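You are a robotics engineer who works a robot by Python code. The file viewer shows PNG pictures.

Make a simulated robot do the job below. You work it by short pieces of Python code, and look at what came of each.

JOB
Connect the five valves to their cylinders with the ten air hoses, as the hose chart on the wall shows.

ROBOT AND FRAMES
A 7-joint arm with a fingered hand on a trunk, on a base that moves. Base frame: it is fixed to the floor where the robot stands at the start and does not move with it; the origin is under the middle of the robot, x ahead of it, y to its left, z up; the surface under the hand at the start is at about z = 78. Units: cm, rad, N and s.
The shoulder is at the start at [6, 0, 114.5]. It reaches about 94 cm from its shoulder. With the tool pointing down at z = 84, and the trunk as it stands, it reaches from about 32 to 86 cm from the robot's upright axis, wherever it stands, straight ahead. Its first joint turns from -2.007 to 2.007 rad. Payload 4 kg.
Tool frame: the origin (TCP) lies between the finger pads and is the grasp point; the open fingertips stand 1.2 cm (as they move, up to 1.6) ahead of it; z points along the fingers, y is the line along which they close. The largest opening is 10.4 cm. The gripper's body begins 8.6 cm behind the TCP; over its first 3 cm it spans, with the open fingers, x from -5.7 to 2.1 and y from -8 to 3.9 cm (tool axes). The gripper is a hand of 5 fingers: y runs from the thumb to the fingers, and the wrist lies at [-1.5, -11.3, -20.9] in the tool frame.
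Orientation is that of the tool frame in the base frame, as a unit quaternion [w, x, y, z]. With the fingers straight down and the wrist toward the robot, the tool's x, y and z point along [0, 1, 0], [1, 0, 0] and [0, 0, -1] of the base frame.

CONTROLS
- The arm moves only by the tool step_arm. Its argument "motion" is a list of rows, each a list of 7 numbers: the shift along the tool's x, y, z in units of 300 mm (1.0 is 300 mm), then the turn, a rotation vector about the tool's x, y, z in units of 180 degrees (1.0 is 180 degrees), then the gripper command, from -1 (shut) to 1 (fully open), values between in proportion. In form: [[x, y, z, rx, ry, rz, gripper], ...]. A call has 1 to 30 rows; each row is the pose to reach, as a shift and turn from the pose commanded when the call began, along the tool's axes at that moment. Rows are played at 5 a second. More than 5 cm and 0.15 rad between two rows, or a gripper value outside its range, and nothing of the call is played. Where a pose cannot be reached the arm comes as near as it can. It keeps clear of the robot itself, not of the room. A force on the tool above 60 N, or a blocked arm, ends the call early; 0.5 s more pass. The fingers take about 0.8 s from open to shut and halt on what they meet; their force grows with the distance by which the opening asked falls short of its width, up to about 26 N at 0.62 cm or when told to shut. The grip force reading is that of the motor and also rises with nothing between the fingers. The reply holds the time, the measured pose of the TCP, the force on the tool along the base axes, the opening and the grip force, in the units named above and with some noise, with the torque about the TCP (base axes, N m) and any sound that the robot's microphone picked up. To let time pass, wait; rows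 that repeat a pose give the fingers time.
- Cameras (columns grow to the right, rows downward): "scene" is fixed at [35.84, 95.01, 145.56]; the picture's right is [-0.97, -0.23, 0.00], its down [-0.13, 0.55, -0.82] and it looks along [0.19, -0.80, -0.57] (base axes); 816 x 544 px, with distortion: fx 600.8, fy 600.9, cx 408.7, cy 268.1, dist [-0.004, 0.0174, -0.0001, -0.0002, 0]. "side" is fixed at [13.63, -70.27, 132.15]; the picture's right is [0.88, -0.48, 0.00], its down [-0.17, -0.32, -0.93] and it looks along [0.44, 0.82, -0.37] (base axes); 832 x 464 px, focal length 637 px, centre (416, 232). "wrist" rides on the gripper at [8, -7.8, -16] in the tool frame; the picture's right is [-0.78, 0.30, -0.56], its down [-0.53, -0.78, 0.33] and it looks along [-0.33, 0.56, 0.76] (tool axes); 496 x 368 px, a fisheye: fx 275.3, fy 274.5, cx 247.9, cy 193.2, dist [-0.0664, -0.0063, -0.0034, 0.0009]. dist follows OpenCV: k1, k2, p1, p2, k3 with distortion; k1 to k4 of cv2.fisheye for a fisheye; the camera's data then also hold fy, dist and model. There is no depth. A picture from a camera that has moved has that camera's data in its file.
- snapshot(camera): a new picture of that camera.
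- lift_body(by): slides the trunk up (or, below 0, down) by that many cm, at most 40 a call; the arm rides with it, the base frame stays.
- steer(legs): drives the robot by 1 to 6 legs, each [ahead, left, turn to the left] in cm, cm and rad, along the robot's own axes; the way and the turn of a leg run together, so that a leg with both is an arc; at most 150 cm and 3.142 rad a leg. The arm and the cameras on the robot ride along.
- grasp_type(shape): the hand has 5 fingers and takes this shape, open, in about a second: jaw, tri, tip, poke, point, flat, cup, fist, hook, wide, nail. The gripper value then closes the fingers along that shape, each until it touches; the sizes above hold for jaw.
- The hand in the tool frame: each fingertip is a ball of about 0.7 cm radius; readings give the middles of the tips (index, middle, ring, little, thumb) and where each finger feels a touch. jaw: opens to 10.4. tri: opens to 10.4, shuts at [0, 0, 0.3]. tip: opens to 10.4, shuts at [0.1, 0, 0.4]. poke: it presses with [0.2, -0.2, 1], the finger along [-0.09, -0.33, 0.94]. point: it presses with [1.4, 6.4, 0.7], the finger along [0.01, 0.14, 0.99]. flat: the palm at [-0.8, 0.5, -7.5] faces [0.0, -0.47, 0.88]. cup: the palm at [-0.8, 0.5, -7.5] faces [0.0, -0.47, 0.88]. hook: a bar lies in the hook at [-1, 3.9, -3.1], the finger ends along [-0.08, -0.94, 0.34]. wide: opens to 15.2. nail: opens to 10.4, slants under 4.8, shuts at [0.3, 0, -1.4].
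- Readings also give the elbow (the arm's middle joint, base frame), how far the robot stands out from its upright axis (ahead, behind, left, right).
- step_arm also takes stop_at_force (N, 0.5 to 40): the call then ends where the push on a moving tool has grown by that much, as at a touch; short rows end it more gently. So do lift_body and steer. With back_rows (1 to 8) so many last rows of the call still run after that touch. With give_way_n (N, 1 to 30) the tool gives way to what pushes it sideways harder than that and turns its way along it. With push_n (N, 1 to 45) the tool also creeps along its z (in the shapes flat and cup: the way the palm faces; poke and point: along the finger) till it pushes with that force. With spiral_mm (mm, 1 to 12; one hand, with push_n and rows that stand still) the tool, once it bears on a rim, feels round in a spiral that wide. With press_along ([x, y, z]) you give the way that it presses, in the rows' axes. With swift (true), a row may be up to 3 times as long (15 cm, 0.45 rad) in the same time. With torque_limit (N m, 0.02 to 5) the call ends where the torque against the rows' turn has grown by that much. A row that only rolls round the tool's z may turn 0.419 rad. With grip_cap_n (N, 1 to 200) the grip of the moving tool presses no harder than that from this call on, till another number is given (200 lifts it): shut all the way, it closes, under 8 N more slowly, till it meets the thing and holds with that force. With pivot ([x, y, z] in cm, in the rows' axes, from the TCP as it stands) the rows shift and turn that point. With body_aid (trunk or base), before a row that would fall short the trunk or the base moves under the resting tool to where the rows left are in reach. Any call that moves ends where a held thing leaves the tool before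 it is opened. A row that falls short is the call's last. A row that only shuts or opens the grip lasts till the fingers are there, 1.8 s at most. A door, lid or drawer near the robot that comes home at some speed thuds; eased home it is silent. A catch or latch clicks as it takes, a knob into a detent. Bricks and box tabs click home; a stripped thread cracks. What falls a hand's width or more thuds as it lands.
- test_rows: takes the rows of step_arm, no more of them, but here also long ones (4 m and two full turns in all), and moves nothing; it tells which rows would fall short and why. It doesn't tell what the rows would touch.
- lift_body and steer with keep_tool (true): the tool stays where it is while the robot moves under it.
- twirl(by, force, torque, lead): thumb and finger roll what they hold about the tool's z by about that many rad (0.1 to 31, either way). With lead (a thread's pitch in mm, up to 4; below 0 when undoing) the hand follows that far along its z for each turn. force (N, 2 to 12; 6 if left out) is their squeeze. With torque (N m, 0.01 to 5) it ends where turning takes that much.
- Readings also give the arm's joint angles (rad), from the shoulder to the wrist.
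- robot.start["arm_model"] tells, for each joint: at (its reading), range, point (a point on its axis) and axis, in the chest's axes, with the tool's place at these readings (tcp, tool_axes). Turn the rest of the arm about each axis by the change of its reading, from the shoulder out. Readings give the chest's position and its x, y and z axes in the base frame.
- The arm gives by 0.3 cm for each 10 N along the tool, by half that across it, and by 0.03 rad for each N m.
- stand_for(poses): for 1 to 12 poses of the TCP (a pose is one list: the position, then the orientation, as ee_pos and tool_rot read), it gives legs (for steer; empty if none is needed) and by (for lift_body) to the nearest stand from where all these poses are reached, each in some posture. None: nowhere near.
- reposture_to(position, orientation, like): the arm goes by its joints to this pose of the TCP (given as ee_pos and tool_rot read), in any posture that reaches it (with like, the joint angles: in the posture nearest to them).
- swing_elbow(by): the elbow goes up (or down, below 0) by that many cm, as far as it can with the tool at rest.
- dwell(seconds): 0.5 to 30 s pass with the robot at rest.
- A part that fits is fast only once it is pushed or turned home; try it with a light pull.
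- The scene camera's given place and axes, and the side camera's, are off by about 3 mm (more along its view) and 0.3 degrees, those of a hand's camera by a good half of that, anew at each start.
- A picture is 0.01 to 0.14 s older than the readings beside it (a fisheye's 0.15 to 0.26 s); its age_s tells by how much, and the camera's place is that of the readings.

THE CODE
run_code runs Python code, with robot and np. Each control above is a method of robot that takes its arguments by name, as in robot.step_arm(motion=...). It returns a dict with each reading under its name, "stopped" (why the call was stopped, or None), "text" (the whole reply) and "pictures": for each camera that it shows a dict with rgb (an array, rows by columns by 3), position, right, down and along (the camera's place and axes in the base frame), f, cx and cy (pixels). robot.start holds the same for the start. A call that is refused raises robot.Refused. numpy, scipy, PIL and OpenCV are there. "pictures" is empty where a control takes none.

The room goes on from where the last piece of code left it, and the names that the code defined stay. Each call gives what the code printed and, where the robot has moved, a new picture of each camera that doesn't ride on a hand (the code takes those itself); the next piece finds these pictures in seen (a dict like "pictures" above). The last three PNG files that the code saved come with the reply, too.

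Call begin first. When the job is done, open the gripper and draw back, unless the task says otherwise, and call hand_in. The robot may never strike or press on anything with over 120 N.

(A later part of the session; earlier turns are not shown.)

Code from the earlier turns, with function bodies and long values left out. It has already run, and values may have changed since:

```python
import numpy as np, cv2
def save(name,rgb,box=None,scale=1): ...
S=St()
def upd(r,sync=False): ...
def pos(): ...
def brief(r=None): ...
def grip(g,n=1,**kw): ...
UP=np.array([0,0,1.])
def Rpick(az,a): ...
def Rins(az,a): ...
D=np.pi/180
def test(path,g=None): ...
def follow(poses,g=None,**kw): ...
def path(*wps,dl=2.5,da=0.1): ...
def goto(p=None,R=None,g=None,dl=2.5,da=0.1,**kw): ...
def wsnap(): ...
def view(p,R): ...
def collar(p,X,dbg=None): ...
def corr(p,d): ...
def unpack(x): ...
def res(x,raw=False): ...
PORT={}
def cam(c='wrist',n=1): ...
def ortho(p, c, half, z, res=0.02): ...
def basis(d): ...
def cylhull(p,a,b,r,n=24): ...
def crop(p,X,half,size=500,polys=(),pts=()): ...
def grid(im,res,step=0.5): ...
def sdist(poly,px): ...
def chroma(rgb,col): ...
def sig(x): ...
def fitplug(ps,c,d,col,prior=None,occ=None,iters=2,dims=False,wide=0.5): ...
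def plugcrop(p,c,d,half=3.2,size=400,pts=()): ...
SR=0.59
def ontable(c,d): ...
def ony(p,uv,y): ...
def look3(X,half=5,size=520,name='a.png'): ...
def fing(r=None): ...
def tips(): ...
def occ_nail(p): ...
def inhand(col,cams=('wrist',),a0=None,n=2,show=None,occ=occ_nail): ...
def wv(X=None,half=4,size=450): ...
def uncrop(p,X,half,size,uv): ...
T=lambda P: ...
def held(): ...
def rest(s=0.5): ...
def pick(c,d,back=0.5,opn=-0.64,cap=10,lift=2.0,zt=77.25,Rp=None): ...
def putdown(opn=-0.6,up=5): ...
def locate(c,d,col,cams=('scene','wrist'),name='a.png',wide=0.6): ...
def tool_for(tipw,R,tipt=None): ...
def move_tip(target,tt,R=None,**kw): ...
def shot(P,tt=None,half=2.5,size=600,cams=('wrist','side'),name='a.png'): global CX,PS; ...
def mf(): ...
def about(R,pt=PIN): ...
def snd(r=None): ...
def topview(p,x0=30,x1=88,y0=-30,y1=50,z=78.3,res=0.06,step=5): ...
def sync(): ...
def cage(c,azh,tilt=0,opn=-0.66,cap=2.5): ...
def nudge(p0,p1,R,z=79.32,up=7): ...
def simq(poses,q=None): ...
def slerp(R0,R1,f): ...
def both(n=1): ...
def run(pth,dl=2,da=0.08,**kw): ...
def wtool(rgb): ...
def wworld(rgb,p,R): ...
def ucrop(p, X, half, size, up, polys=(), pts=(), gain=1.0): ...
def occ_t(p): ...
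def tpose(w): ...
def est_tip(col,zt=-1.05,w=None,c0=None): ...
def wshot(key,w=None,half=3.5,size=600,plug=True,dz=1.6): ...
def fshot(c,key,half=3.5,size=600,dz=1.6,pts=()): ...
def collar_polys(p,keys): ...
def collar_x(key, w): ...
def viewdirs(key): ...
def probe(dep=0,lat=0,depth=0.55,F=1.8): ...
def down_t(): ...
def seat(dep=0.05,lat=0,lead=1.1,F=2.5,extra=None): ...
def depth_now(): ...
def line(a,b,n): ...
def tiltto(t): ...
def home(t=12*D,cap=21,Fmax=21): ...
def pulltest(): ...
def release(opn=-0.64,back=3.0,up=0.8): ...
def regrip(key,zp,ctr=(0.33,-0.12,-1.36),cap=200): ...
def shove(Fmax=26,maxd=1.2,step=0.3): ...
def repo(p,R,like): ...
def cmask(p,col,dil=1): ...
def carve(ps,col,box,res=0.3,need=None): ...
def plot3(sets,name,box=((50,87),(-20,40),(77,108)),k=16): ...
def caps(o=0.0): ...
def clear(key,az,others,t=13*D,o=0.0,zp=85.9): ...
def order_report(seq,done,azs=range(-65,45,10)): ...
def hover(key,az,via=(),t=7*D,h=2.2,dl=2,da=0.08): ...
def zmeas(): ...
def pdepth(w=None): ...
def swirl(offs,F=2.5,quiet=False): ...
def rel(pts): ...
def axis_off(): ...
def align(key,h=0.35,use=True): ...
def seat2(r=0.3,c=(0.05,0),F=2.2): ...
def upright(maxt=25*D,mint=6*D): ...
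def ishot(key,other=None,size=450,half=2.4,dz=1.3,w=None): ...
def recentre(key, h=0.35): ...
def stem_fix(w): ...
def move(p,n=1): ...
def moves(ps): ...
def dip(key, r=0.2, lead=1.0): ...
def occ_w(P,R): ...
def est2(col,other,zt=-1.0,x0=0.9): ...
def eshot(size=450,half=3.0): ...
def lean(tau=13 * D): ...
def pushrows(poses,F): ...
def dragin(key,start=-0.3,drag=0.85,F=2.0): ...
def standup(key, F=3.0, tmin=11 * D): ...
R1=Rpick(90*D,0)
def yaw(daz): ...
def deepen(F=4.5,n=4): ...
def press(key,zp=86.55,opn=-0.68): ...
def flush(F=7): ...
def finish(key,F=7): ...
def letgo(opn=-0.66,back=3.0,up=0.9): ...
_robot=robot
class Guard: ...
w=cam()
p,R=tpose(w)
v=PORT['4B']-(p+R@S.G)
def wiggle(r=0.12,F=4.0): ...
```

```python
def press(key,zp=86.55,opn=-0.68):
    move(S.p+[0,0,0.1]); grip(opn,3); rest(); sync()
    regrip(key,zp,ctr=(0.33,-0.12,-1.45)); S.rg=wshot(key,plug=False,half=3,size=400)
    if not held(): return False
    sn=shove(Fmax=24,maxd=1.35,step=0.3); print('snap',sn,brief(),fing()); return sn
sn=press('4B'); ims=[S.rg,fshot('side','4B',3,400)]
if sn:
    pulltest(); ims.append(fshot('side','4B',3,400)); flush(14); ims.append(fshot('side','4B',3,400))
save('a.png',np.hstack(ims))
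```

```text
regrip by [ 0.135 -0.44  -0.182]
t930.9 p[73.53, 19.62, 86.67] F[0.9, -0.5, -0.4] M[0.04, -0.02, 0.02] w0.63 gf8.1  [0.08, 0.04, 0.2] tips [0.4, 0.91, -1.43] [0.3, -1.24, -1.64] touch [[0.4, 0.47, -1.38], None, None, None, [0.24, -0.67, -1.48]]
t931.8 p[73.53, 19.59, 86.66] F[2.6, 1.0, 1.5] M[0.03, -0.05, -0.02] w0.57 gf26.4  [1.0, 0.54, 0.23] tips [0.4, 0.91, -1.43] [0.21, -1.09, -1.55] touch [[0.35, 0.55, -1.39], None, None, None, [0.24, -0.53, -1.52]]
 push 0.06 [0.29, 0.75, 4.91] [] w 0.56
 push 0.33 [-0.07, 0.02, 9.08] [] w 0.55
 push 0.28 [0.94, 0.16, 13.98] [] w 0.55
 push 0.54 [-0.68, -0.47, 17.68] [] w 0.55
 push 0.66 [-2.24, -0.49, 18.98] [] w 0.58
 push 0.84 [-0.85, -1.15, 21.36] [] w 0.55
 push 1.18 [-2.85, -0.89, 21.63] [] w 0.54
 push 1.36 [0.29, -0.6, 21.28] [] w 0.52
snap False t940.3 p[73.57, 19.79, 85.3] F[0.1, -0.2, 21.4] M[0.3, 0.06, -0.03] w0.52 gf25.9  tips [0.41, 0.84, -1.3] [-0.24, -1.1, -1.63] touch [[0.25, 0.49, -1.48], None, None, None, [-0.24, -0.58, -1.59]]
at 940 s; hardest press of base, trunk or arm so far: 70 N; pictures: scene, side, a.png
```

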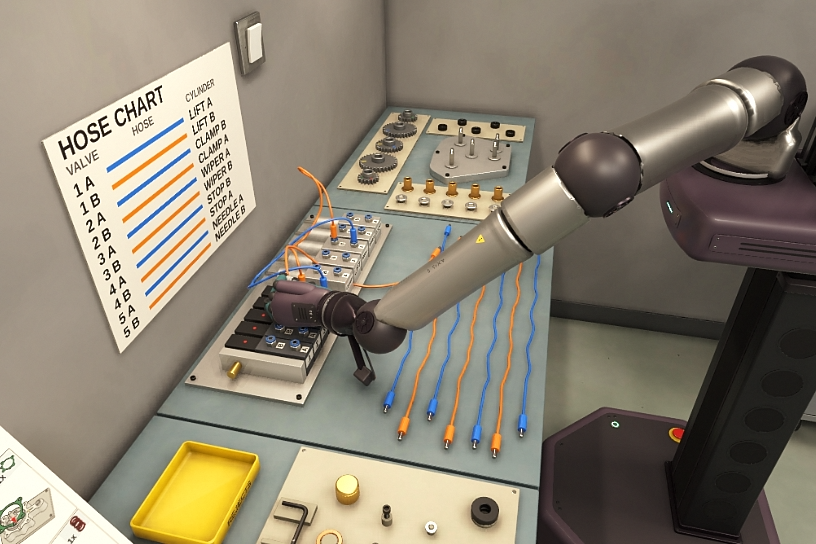

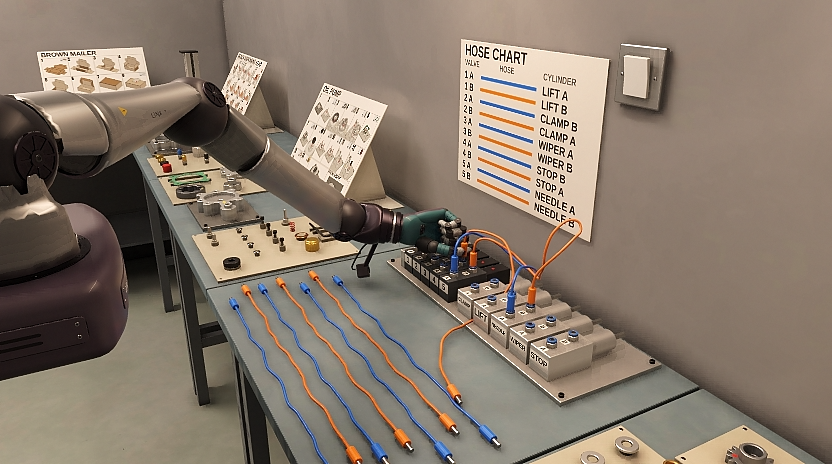

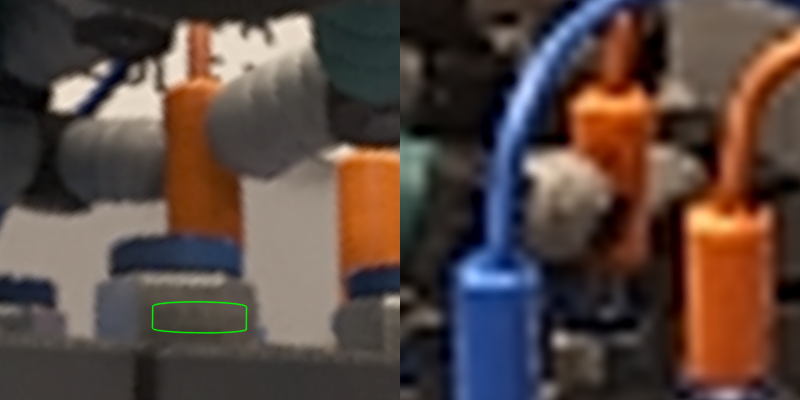

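```python
move(S.p+[0,0,0.8],3); rest(); print(mf()); grip(-0.68,3); rest(); sync()
w=cam(); p,R=tpose(w); v=np.r_[PORT['4B'][:2],88.15]-(p+R@np.array((0.33,-0.15,-1.5))); print(v)
goto(S.p+v,dl=0.5); rest(); print(brief(),mf(),S.r['joint angles'])
pl=lambda p,gap:[cylhull(p,PORT['4B']+[0,0,gap],PORT['4B']+[0,0,gap+2.5],SR)]+collar_polys(p,['4B'])
w=cam(n=3); sd=cam('side',4)
save('a.png',np.hstack([ucrop(q,PORT['4B']+[0,0,2],3.2,500,UP,pl(q,0.7))[0] for q in (w,sd)]))
```

```text
[2.17, 0.8, 9.01]
[-0.11  -0.134  2.698]
!! follow ended: ep 0.82 er 0.000 t947.1 p[73.08, 19.56, 87.54] F[-0.1, 0.0, 0.8] M[0.0, -0.03, 0.01] w1.73 gf0.1 
t947.6 p[73.09, 19.55, 87.56] F[0.4, 0.0, 0.0] M[0.01, 0.03, 0.0] w1.73 gf0.0  [0.04, -0.22, -0.44] [-0.888, 1.569, -0.628, 0.955, -1.246, 0.777, 0.951]
at 948 s; hardest press of base, trunk or arm so far: 70 N; pictures: scene, side, a.png
```

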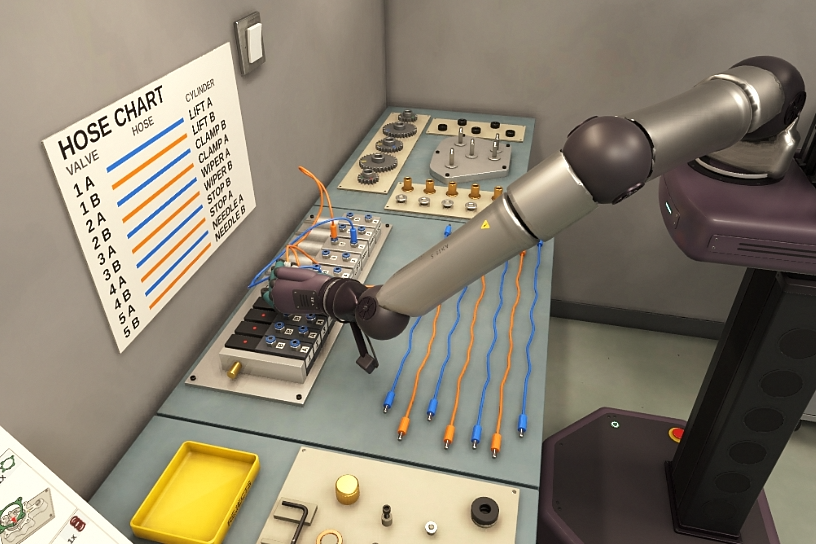

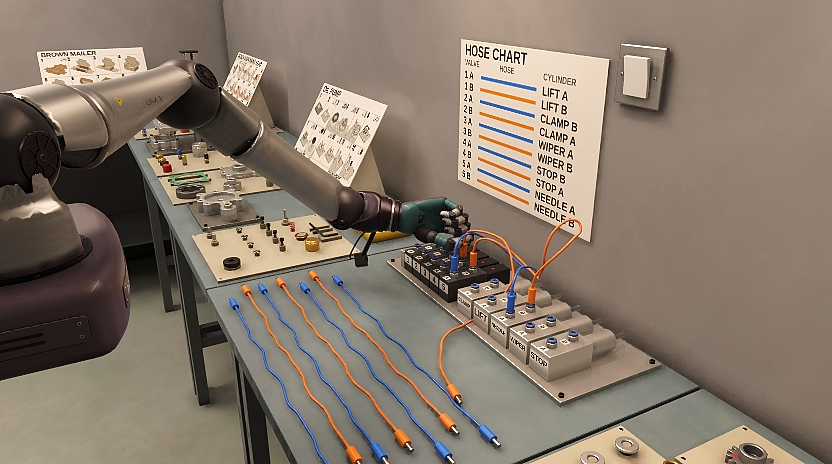

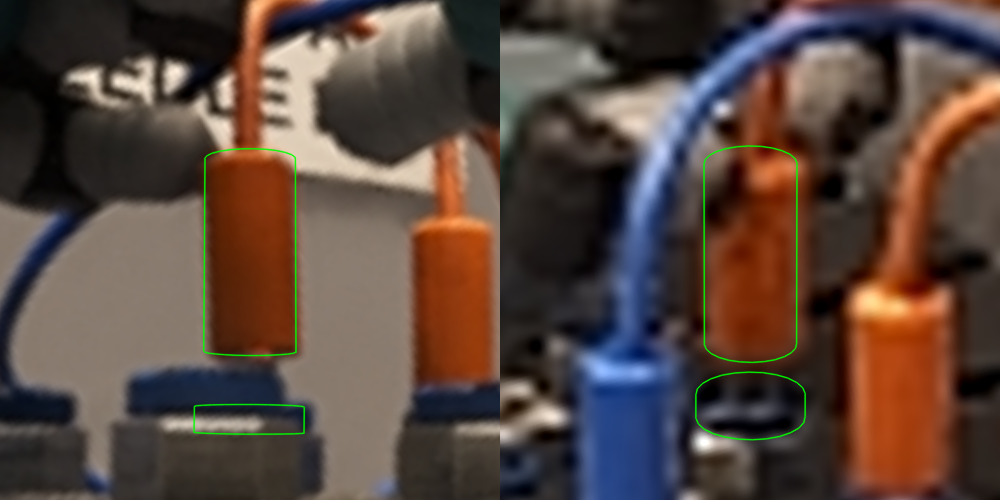

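```python
def servo(pt,target,tol=0.1,n=3,dl=0.5):
    for i in range(n):
        w=cam(); p,R=tpose(w); v=np.array(target,float)-(p+R@np.array(pt))
        if np.abs(v).max()<tol: break
        move(S.p+v*(1 if np.abs(v).max()>0.3 else 0.8),max(1,int(np.ceil(np.linalg.norm(v)/dl)))); rest()
    return v
def shoulder(key,gap=0.7,Fmax=30,cap=14):
    v=servo((0.33,-0.17,-1.55),np.r_[PORT[key][:2],PORT[key][2]+2.5+gap+0.9]); print('left',v)
    grip(-1,3,grip_cap_n=cap); rest(); print(brief(),mf(),fing()); S.rg=wshot(key,plug=False,half=3,size=400,dz=2.5)
    z0=pos()[2]; sn=False
    for i in range(14):
        s=move(S.p+[0,0,-0.25]); rest(); s+=snd(); print(' push %.2f'%(z0-pos()[2]),mf(),s,'w',S.r['width'])
        if any('snap' in x for x in s): sn=True; break
        if mf()[2]>Fmax or S.r['width']>0.5 or z0-pos()[2]>gap+1.1 or np.hypot(*mf()[:2])>9: break
    print(fing()); return sn
sn=shoulder('4B'); print(sn)
save('a.png',np.hstack([S.rg,wshot('4B',plug=False,half=3,size=400,dz=2.5),fshot('side','4B',3,400)]))
```

```text
left [ 0.035  0.025 -0.065]
t951.4 p[73.54, 19.55, 88.2] F[1.6, 0.2, 0.7] M[0.01, -0.03, -0.04] w0.02 gf13.8  [0.97, 0.31, 0.55] tips [0.46, 0.1, -1.34] [0.28, -0.92, -1.6] touch None
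 push 0.07 [1.79, 1.01, 3.53] [] w 0.02
 push 0.00 [1.23, 0.82, 7.41] [] w 0.02
 push 0.16 [1.32, 0.19, 10.33] [] w 0.02
 push 0.10 [1.92, -0.26, 14.05] [] w 0.02
 push 0.39 [2.53, 0.09, 16.54] [] w 0.02
 push 0.71 [2.45, 0.95, 13.17] ['heard: snap'] w 0.02
tips [0.55, 0.07, -1.49] [0.21, -0.76, -1.54] touch [[0.8, -0.19, -1.33], None, None, None, None]
True
at 959 s; hardest press of base, trunk or arm so far: 70 N; pictures: scene, side, a.png
```

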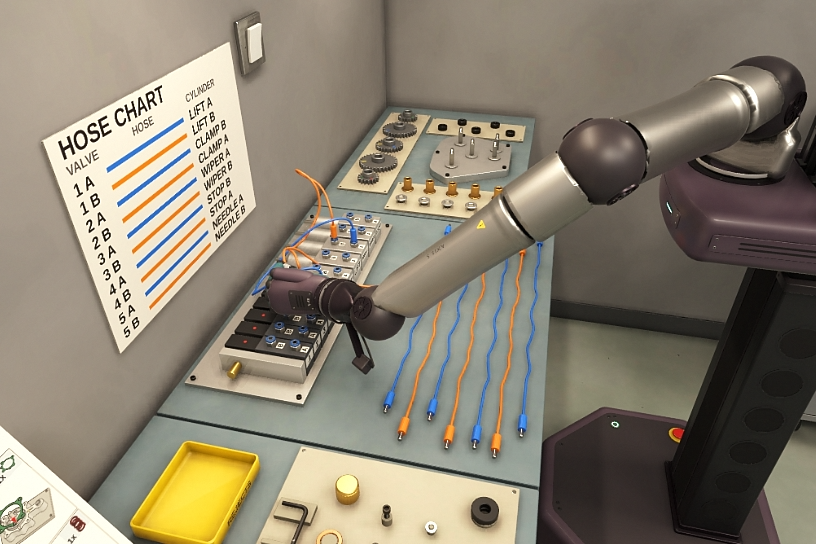

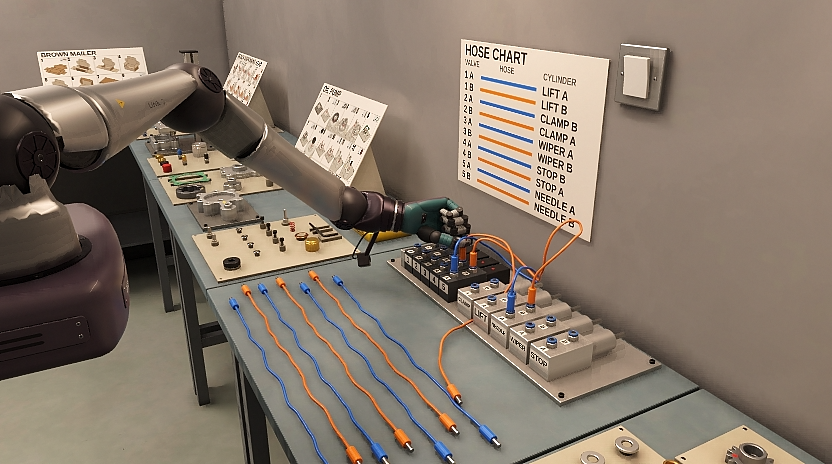

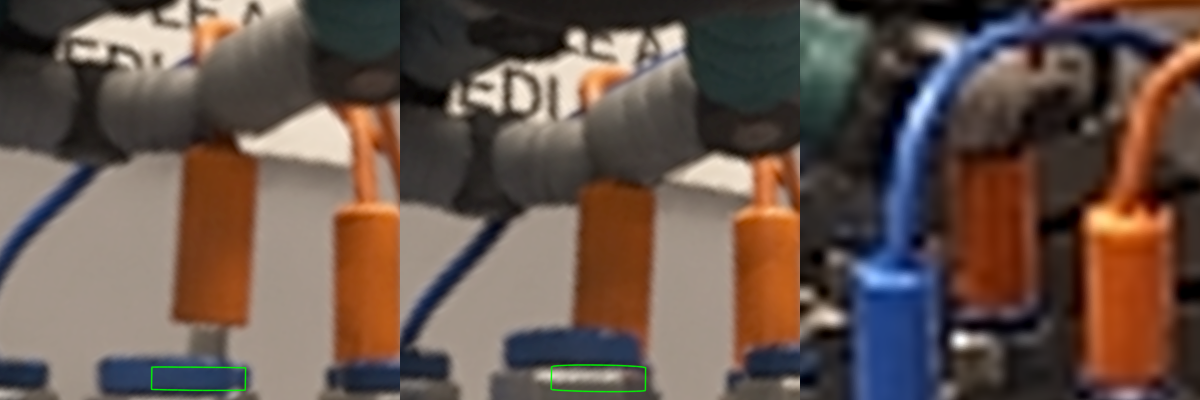

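```python
def letgo(opn=-0.62,back=4.0,up=0.8):
    move(S.p+[0,0,max(mf()[2],0)*0.065+0.1],2); grip(opn,3); rest(); sync(); z=S.R[:,2].copy(); z[2]=0; z/=np.linalg.norm(z)
    goto(S.p-back*z+[0,0,up],dl=0.7,stop_at_force=5); print('released',brief()); return z
z=letgo(); a=np.hstack([wshot('4B',plug=False,half=4,size=450,dz=2.5),fshot('side','4B',4,450)]); save('a.png',a)
goto(S.p-3*z+[0,0,5]); run([(np.array([60,28,102.]),Rins(-20*D,25*D))])
upd(robot.lift_body(by=-8,keep_tool=True)); sync(); print(brief(),S.r['joint angles'],S.r['chest position'],S.r['elbow'])
run([(np.array([53,33,100.]),Rins(40*D,55*D)),(np.array([49.6,37.7,95.]),R1),(np.array([49.6,37.7,87.]),R1)]); rest(); print(S.r['joint angles'])
c,d=locate(np.array([49.68,38.7,78.5]),np.array([0,1.,0]),'o',name=None)
save('b.png',topview(cam('side',3),35,85,-25,30,res=0.06))
```

```text
released t964.2 p[71.88, 23.06, 88.56] F[0.2, -0.6, 0.4] M[0.0, -0.01, 0.02] w2.04 gf0.0 
t970.5 p[59.91, 27.85, 102.14] F[0.3, 0.3, 0.6] M[-0.03, -0.01, 0.02] w2.02 gf0.0  [-1.035, 0.585, -0.511, 1.915, -2.838, 0.485, 1.92] [0.12, 0.19, 108.81] [15.59, 16.43, 138.27]
[-0.295, 0.965, 0.803, 1.616, -1.625, 0.976, 1.883]
plug [49.659 38.728 78.534] [ 0.007  1.    -0.024] az 90 q 0.10
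at 982 s; hardest press of base, trunk or arm so far: 70 N; pictures: scene, side, a.png, b.png
```

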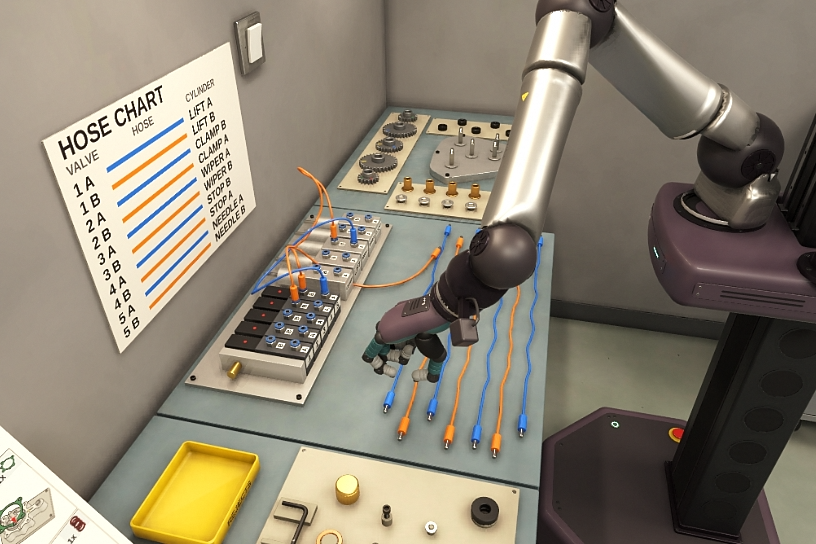

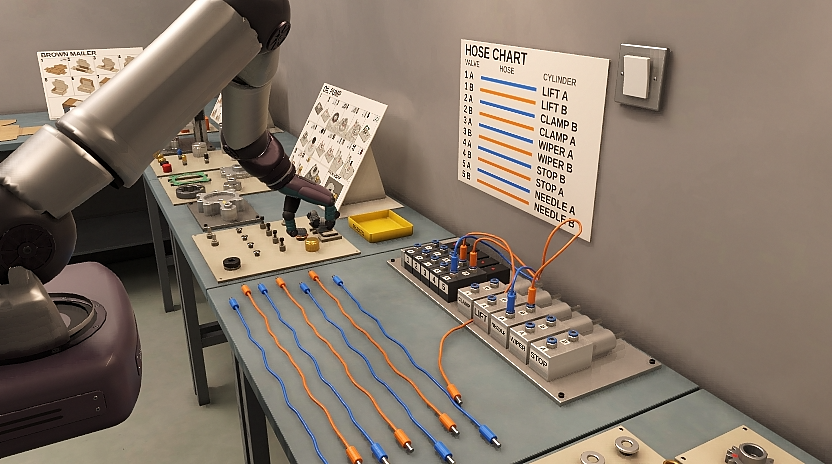

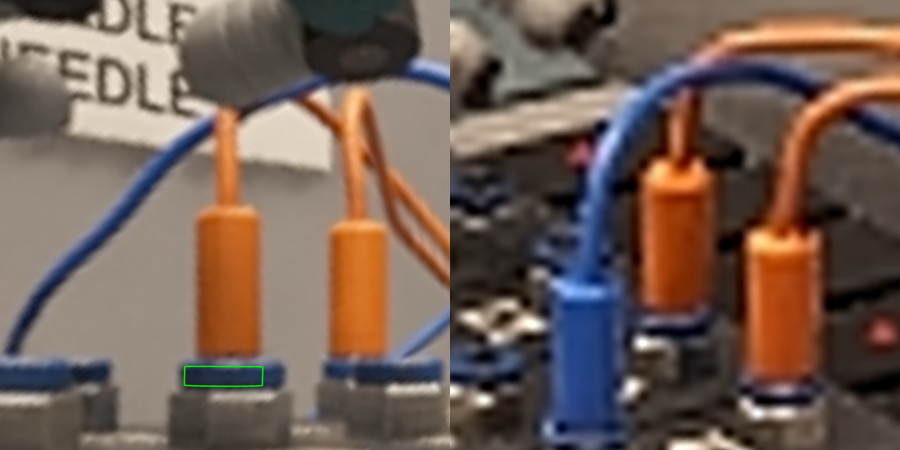

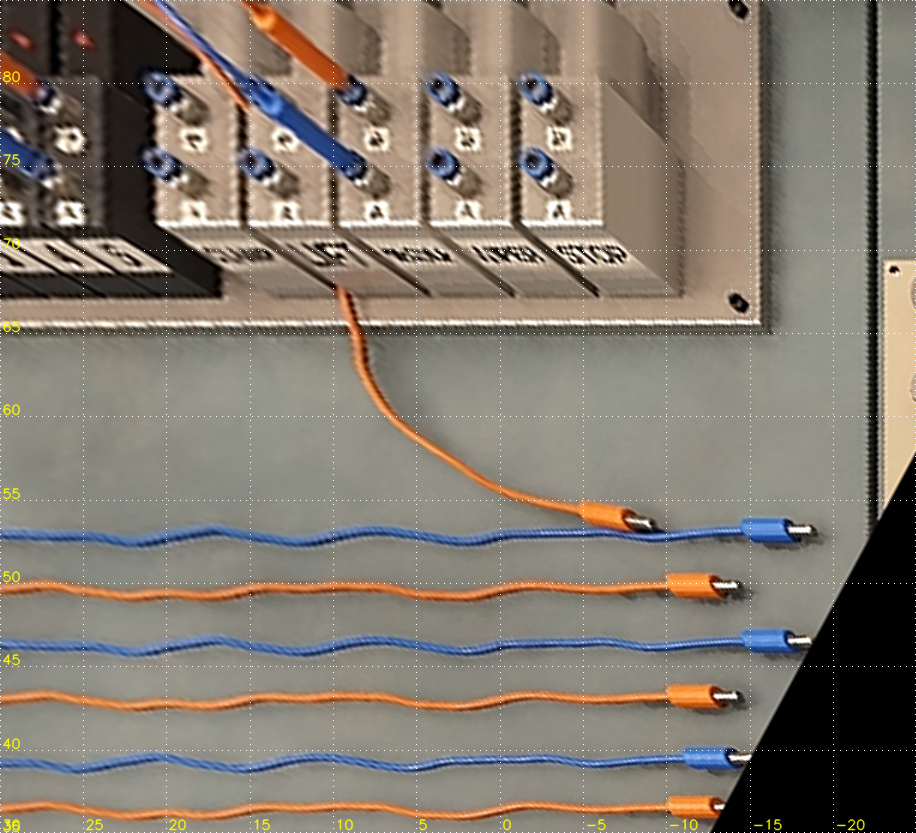

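```python
ok=pick(c,d,back=0.55,opn=-0.66); print(ok)
Rt=Rins(-50*D,15*D); pt=tool_for(PORT['3B']+[0,0,2.5],Rt)
via=[(np.array([50,33,88.]),R1),(np.array([51,22,102.]),Rins(70*D,55*D)),(np.array([52,10,113.]),Rins(30*D,25*D)),(np.array([55,0,117.]),Rins(0*D,17*D))]
via2=[(np.array([58,10,108.]),Rins(-20*D,17*D)),(np.array([70,14,103.]),Rins(-40*D,17*D)),(pt+[0,0,8],Rt),(pt,Rt),(pt-[0,0,4],Rt)]
print(test(via+via2)['text'][:300])
if ok: run(via); rest(); print(brief(),fing(),S.r['joint angles'])
```

```text
!! follow ended: ep 0.31 er 0.004 t987.8 p[49.74, 37.98, 77.18] F[-0.5, -0.7, 2.7] M[0.04, -0.04, -0.01] w1.72 gf0.0 STOP stopped in row 8: the force on the tool changed by as much as was asked; the commanded pose now lies on the row's line, as far along as the tool got
down t987.8 p[49.74, 37.98, 77.18] F[-0.5, -0.7, 2.7] M[0.04, -0.04, -0.01] w1.72 gf0.0 STOP stopped in row 8: the force on the tool changed by as much as was asked; the commanded pose now lies on the row's line, as far along as the tool got tips [0.27, 1.59, -1.39] [0.24, -1.68, -1.55] touch [[0.61, 1.28, -0.66], None, None, None, None]
shut t989.1 p[49.72, 37.96, 77.15] F[0.0, 0.2, 1.9] M[0.04, -0.03, 0.0] w0.85 gf4.7  tips [0.32, 1.0, -1.38] [0.27, -1.31, -1.55] touch [[0.48, 0.73, -1.17], None, None, None, [0.28, -0.66, -1.36]]
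up t991.2 p[49.76, 37.97, 79.21] F[-0.2, -0.9, -0.7] M[-0.01, 0.01, 0.01] w0.56 gf9.7  tips [0.54, 0.92, -1.38] [0.34, -1.17, -1.42] touch [[0.4, 0.44, -1.16], None, None, None, [0.27, -0.71, -1.24]]
True
every row is in reach
fingertips at the last pose, as now bent (base frame): [[74.0, 24.4, 85.8], [70.5, 26.8, 88.1], [70.3, 26.9, 89.9], [70.0, 26.9, 91.2], [72.3, 23.2, 85.9]]
t1005.3 p[55.19, -0.25, 117.28] F[-0.6, -0.6, -0.2] M[-0.01, -0.03, -0.03] w0.55 gf10.7  tips [0.54, 0.99, -1.37] [0.34, -1.17, -1.42] touch [[0.38, 0.42, -1.15], None, None, None, [0.25, -0.77, -1.35]] [0.747, 0.072, 0.389, 2.084, -1.492, -0.974, -0.365]
at 1005 s; hardest press of base, trunk or arm so far: 70 N; pictures: scene, side
```

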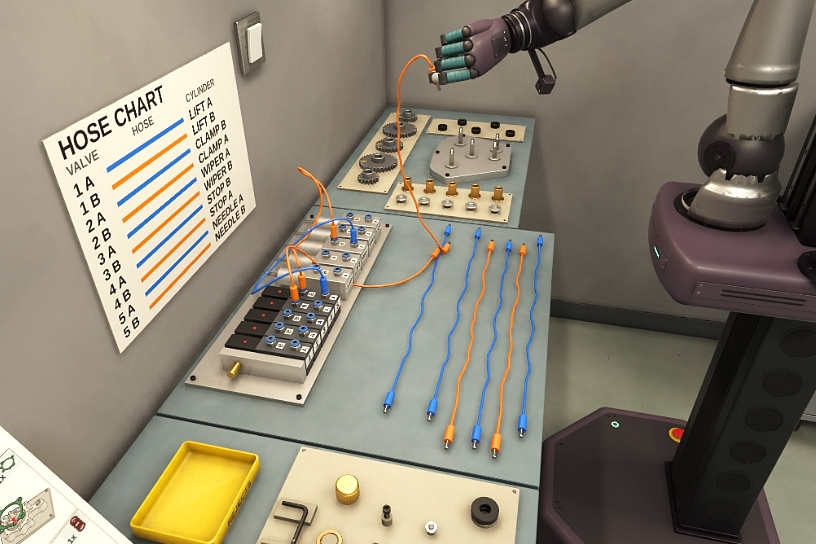

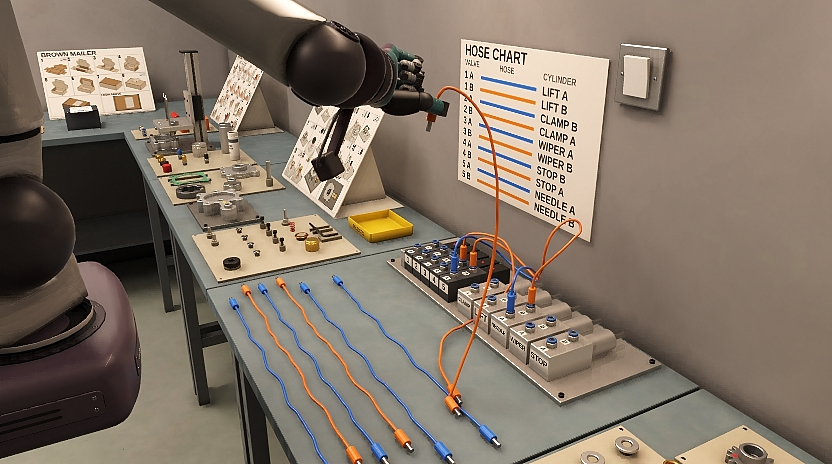

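```python
run([(np.array([55,-1,123.]),S.R),(np.array([55,-9,123.]),S.R)]); rest(1); print(brief(),S.r['joint angles'])
sc=cam('scene',2); sd=cam('side',2)
g=carve([sc,sd],'o',((50,66),(-22,5),(79.4,100)),res=0.25)
for z0 in range(79,100,2):
    k=(g[:,2]>z0)&(g[:,2]<=z0+2)
    if k.any(): print(z0,k.sum(),np.median(g[k],0))
```

```text
t1009.2 p[54.85, -9.15, 122.96] F[-0.5, 0.4, -0.5] M[0.01, 0.02, -0.02] w0.55 gf10.0  [0.846, 0.098, 0.25, 1.868, -1.703, -1.192, -0.154]
79 520 [53.5 -7.  79.9]
81 132 [52.75 -5.   81.65]
83 64 [53.5   -4.    83.775]
85 41 [54.   -4.75 85.9 ]
87 98 [ 53.25  -13.625  88.4  ]
89 169 [ 55.25 -10.75  90.15]
91 200 [ 56.25 -10.5   91.9 ]
93 156 [59.5 -7.  93.9]
95 376 [58.5  -2.25 96.15]
97 231 [57.   -7.25 98.4 ]
99 184 [56.25 -7.5  99.4 ]
at 1009 s; hardest press of base, trunk or arm so far: 70 N; pictures: scene, side
```

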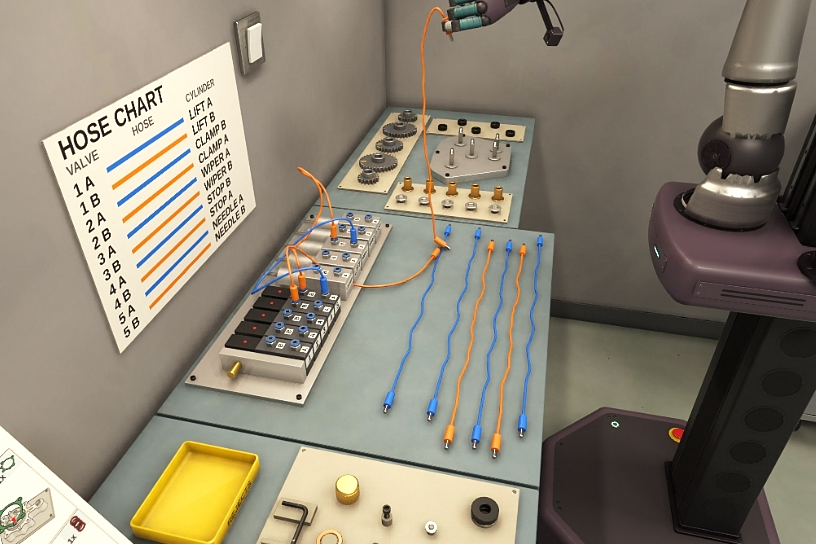

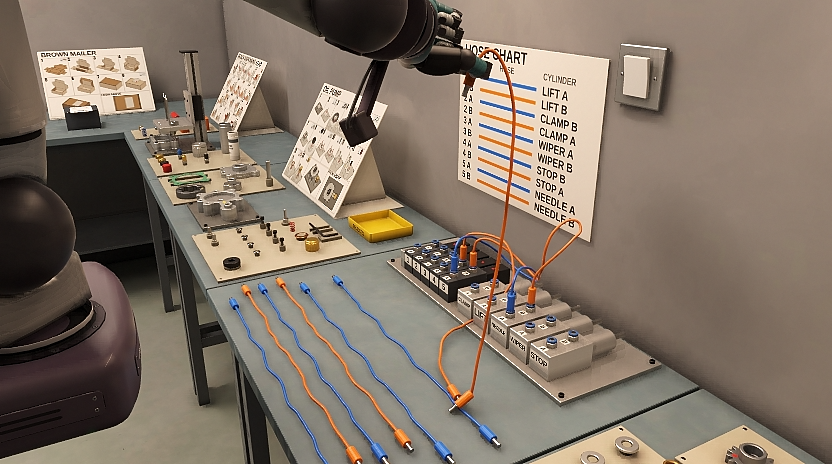

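```python
R_=S.R.copy()
run([(np.array([56,-9,125.]),R_),(np.array([61,-10,125.]),R_)],dl=1.2); rest(1)
run([(np.array([61,-9,121.]),R_),(np.array([59,-3,117.]),Rins(-15*D,17*D)),(np.array([60,6,112.]),Rins(-35*D,17*D))],dl=1.5); rest(); print(brief(),S.r['joint angles'])
```

```text
t1016.6 p[59.97, 5.97, 111.9] F[0.3, -0.2, -0.5] M[0.0, 0.0, -0.05] w0.55 gf10.6  [0.12, 0.206, 0.398, 2.129, 0.426, -0.569, -1.782]
at 1017 s; hardest press of base, trunk or arm so far: 70 N; pictures: scene, side
```

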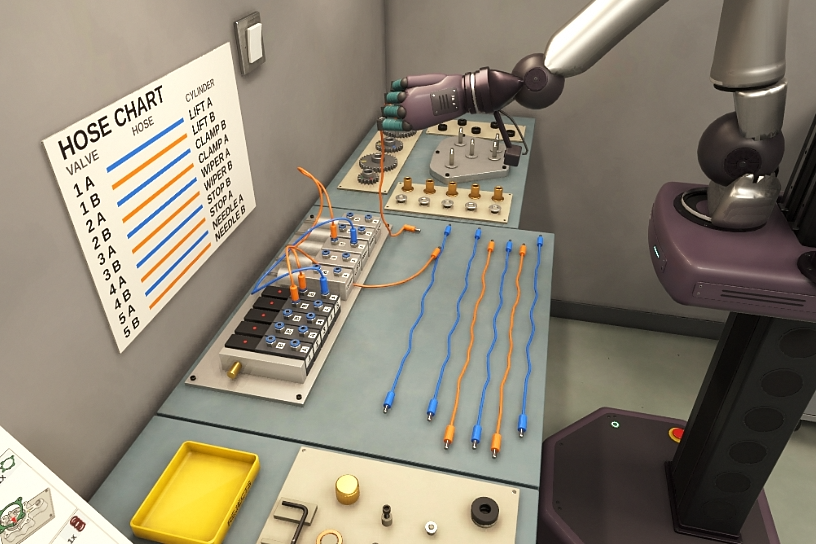

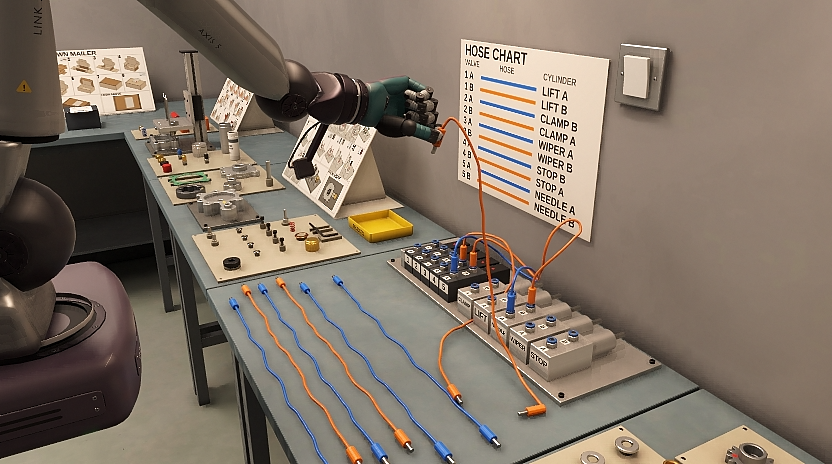

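```python
Ra=Rins(-50*D,16*D)
ok=hover('3B',-52*D,via=[(np.array([60,17,104.]),Ra),(np.array([64,24,99.]),Ra),(np.array([72,26,96.]),Ra)],t=15*D,h=2.0); print(S.r['elbow'])
est2('o','side',[-1.0,-0.3],1.0); save('a.png',eshot(450))
```

```text
hover t1027.8 p[73.94, 22.89, 89.12] F[0.0, 0.4, 0.2] M[-0.01, 0.0, 0.0] w0.55 gf9.6  tips [0.46, 0.74, -1.36] [0.39, -1.27, -1.51] touch [[0.4, 0.46, -1.23], None, None, None, [0.48, -0.76, -1.29]] [-0.403, 1.218, 0.326, 1.204, 0.937, -1.082, -2.194]
[36.14, 12.81, 121.16]
est2 tip_t [ 3.316 -0.103 -1.211] d_t [ 0.998  0.029 -0.06 ] a -3 q 0.15
stem fix 0.03 (score 144) tip_t [ 3.318 -0.136 -1.192]
at 1028 s; hardest press of base, trunk or arm so far: 70 N; pictures: scene, side, a.png
```

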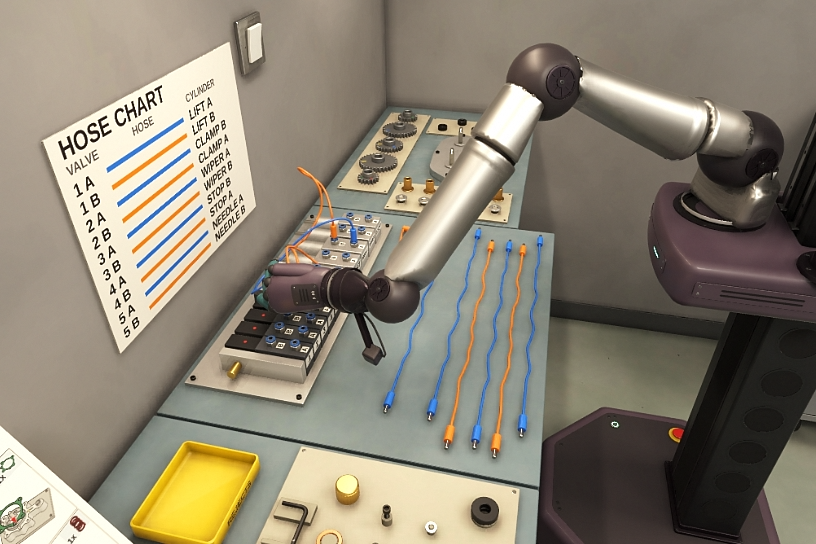

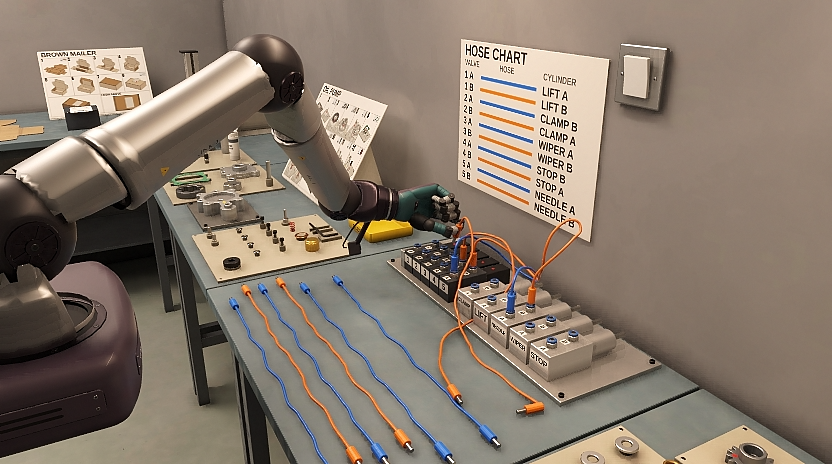

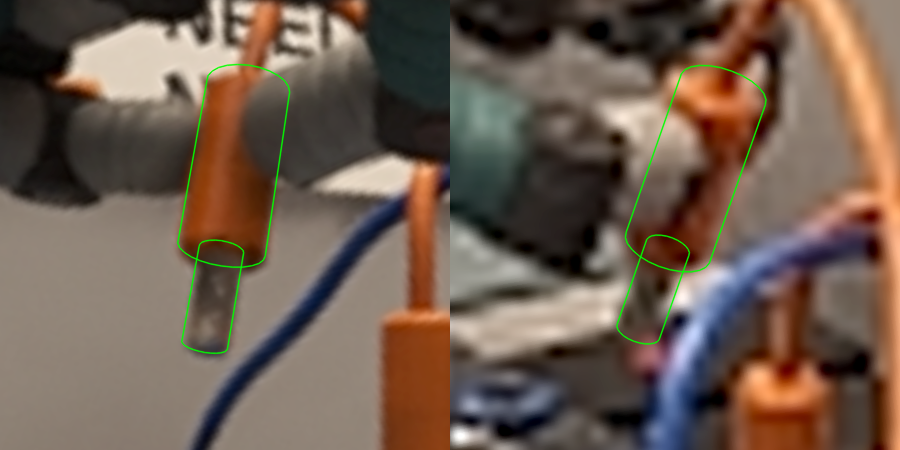

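```python
def gdepth(key):
    w=cam(); p,R=tpose(w); L=(S.tt-S.G)@S.ih[1]; return PORT[key][2]-((p+R@S.G)[2]-L)
def enter(key,col,other,start=-0.28,drag=0.75,tau=13*D,tmin=11*D,re=True):
    lean(tau)
    if re: est2(col,other,[S.tt[2]],S.ih[0][0])
    dragin(key,start=start,drag=drag); standup(key,tmin=tmin)
    w=cam(); p,R=tpose(w); v=PORT[key]-(p+R@S.G); v[2]=0; print('off axis',-v[:2])
    if np.abs(v).max()>0.1: move(S.p+v*0.9,2); rest()
    wiggle(); dp=gdepth(key); print('depth %.2f'%dp,fing(),S.r['joint angles'])
    save('a.png',np.vstack([np.hstack([S.pre,S.mid]),ishot(key,other,size=400)])); return dp
dp=enter('3B','o','side')
```

```text
t 10.1 lean [-0.14   0.181 -0.973] camera low at home 78.5
est2 tip_t [ 3.327 -0.096 -1.207] d_t [ 0.997  0.037 -0.061] a -4 q 0.14
stem fix 0.01 (score 144) tip_t [ 3.328 -0.107 -1.201]
dragged: depth 0.19 [-0.56, 1.22, 2.33]
stood up by [-0.561  1.103] depth 0.48 [-0.01, -0.09, 3.34]
off axis [-0.044  0.037]
wiggled [-0.25, -0.2, 2.97] z 86.63
depth 0.59 tips [0.37, 0.79, -1.4] [0.28, -1.18, -1.63] touch [[0.31, 0.36, -1.24], None, None, None, [0.19, -0.68, -1.13]] [-0.45, 1.309, 0.297, 1.15, 0.894, -1.152, -2.197]
at 1045 s; hardest press of base, trunk or arm so far: 70 N; pictures: scene, side, a.png
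```

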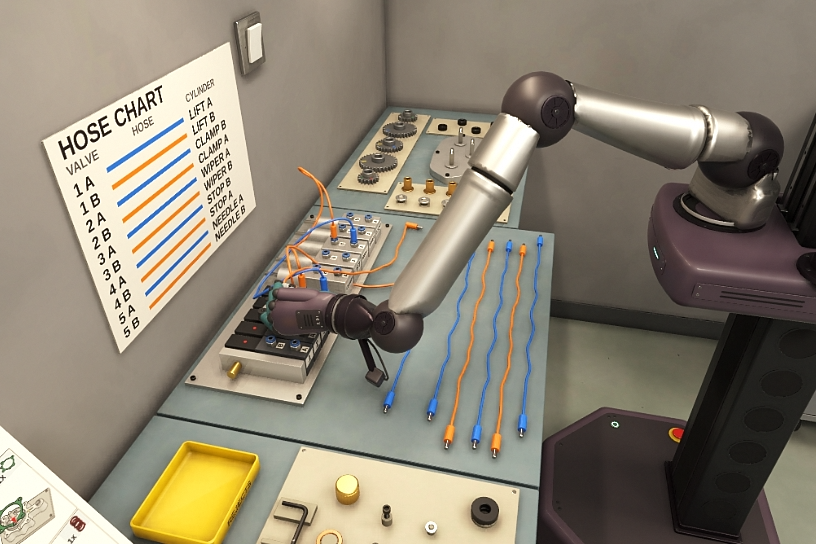

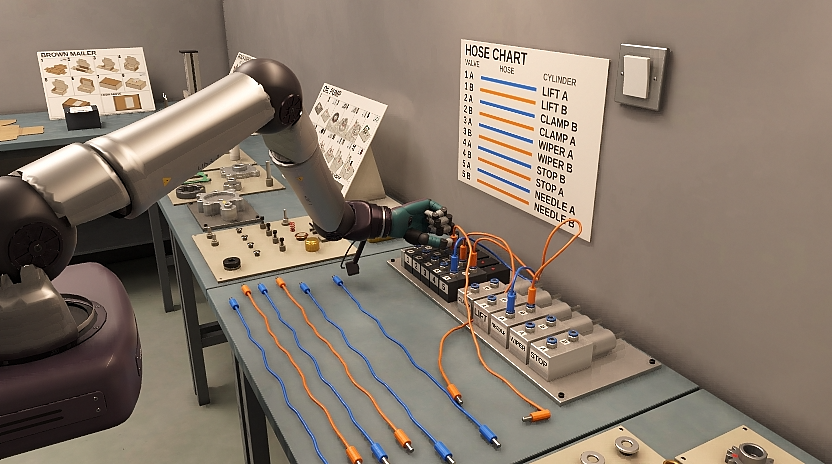

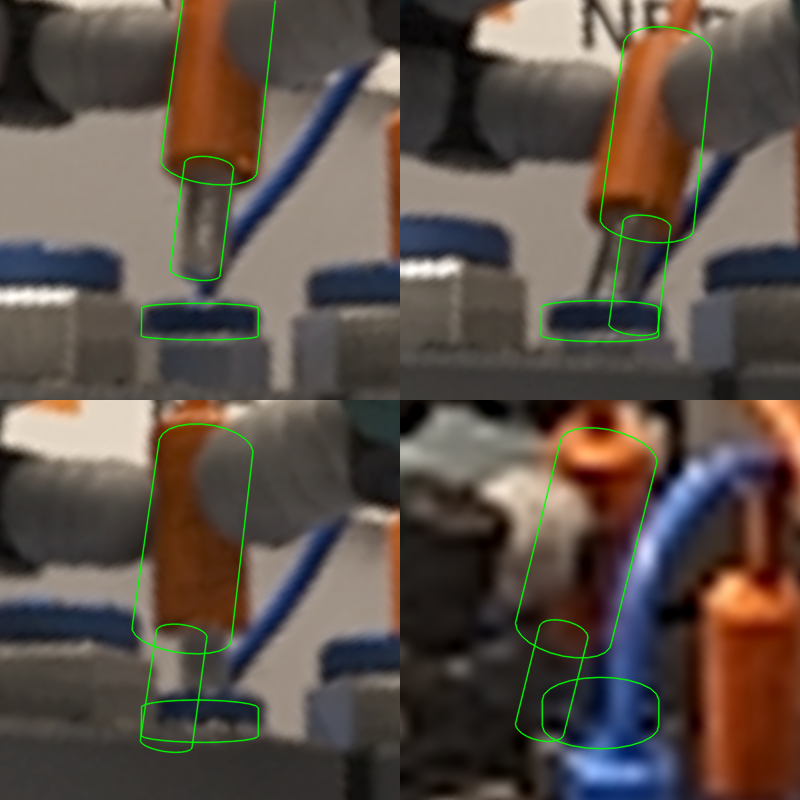

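```python
def seat3(key,gap=0.8,other='side'):
    move(S.p+[0,0,0.15]); grip(-0.68,3); rest(); sync()
    sn=shoulder(key,gap); print('SNAP' if sn else 'no snap')
    ims=[S.rg,wshot(key,plug=False,half=3,size=400,dz=2.0)]
    if sn:
        S.z=letgo(); ims=[S.rg,wshot(key,plug=False,half=3,size=400,dz=2.0)]
    save('a.png',np.hstack(ims+[fshot(other,key,3,400)])); return sn
sn=seat3('3B')
```

```text
left [-0.005  0.105 -0.054]
t1054.9 p[73.78, 23.19, 88.32] F[1.2, 0.0, 0.2] M[-0.04, 0.0, 0.02] w0.00 gf7.7  [-0.1, 0.11, 0.08] tips [0.39, 0.35, -1.37] [0.37, -1.07, -1.54] touch None
 push 0.03 [0.31, 0.21, 3.77] [] w 0.0
 push 0.14 [1.07, 0.35, 5.29] [] w 0.0
 push 0.18 [0.86, 0.61, 9.22] [] w 0.0
 push 0.34 [0.44, 0.17, 13.76] [] w 0.0
 push 0.66 [2.45, 0.63, 12.92] [] w 0.0
 push 0.64 [2.69, 1.18, 16.8] [] w 0.0
 push 0.82 [3.75, 0.81, 18.58] [] w 0.0
 push 1.22 [4.8, 1.53, 16.35] ['heard: snap'] w 0.0
tips [0.39, 0.35, -1.37] [-0.11, -0.74, -1.72] touch [[0.67, -0.04, -1.46], None, None, None, [0.59, -0.67, -1.58]]
SNAP
released t1070.5 p[71.44, 26.35, 88.12] F[-0.4, 0.0, 0.0] M[0.04, -0.02, 0.02] w1.95 gf0.0
at 1070 s; hardest press of base, trunk or arm so far: 70 N; pictures: scene, side, a.png
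```

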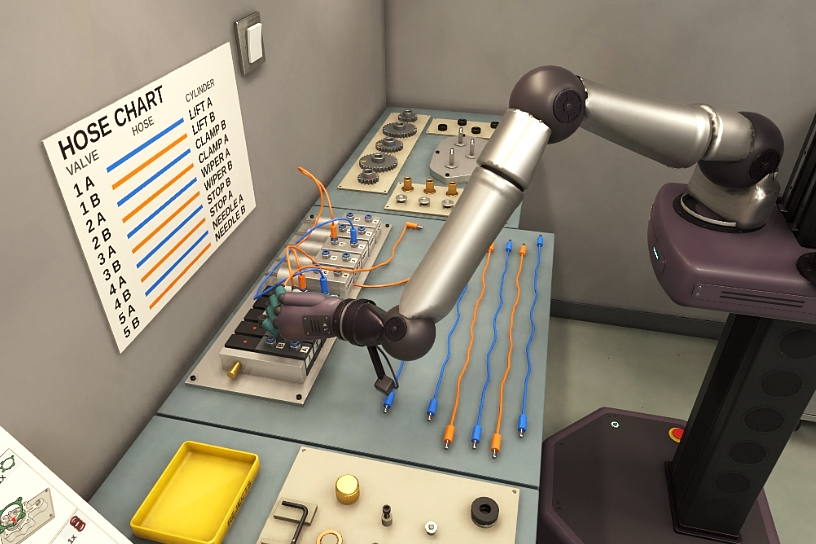

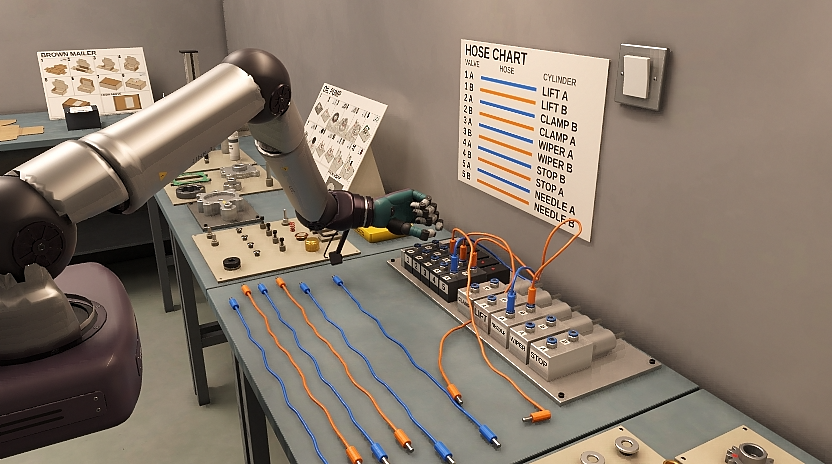

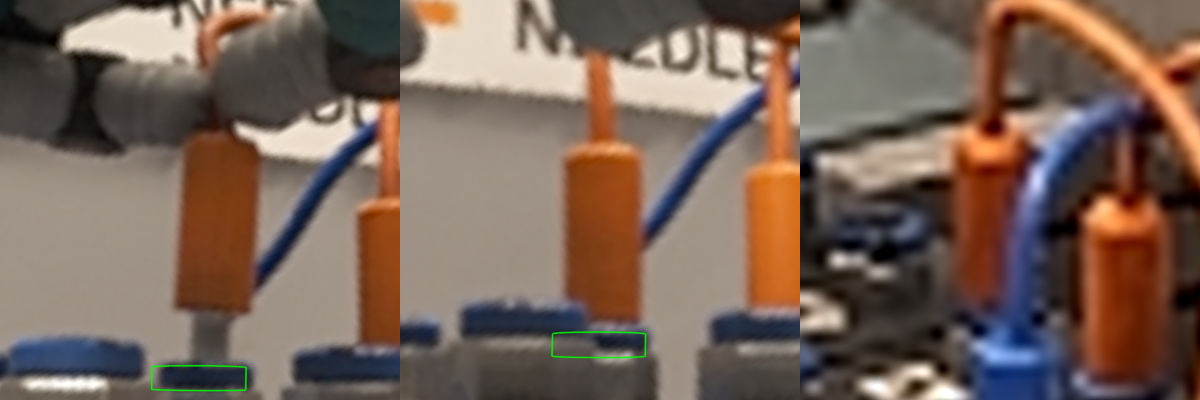

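```python
def gshot(key,size=400,half=1.2): return wshot(key,plug=False,half=half,size=size,dz=0.3)
ims=[gshot('3B')]
goto(S.p+4*S.z+[0,0,-0.2],dl=0.8,stop_at_force=4); rest()
v=servo((0.33,-0.17,-1.55),np.r_[PORT['3B'][:2],87.7]); grip(-1,3,grip_cap_n=14); rest(); ims.append(gshot('3B')); z0=pos()[2]
for i in range(10):
    s=move(S.p+[0,0,-0.25]); rest(); s+=snd(); print(' push %.2f'%(z0-pos()[2]),mf(),s,'w',S.r['width'])
    if mf()[2]>24 or S.r['width']>0.4: break
ims.append(gshot('3B')); S.z=letgo(); ims.append(gshot('3B')); save('a.png',np.hstack(ims))
```

```text
push 0.05 [0.6, -0.16, 4.07] [] w 0.01
 push 0.14 [0.65, 0.12, 7.67] [] w 0.01
 push 0.25 [1.34, 0.62, 9.69] [] w 0.01
 push 0.33 [1.68, 0.28, 11.33] [] w 0.01
 push 0.58 [2.92, 0.63, 14.26] [] w 0.01
 push 0.59 [4.0, -0.3, 16.7] [] w 0.01
 push 0.63 [4.03, 0.52, 19.82] [] w 0.01
 push 0.70 [5.46, 1.45, 22.54] [] w 0.01
 push 1.07 [5.65, -0.76, 23.03] [] w 0.01
 push 1.07 [5.49, -0.64, 25.25] [] w 0.01
released t1095.7 p[71.35, 26.26, 87.85] F[0.3, 0.3, 0.3] M[0.0, -0.02, 0.01] w2.03 gf0.0
at 1096 s; hardest press of base, trunk or arm so far: 70 N; pictures: scene, side, a.png
```

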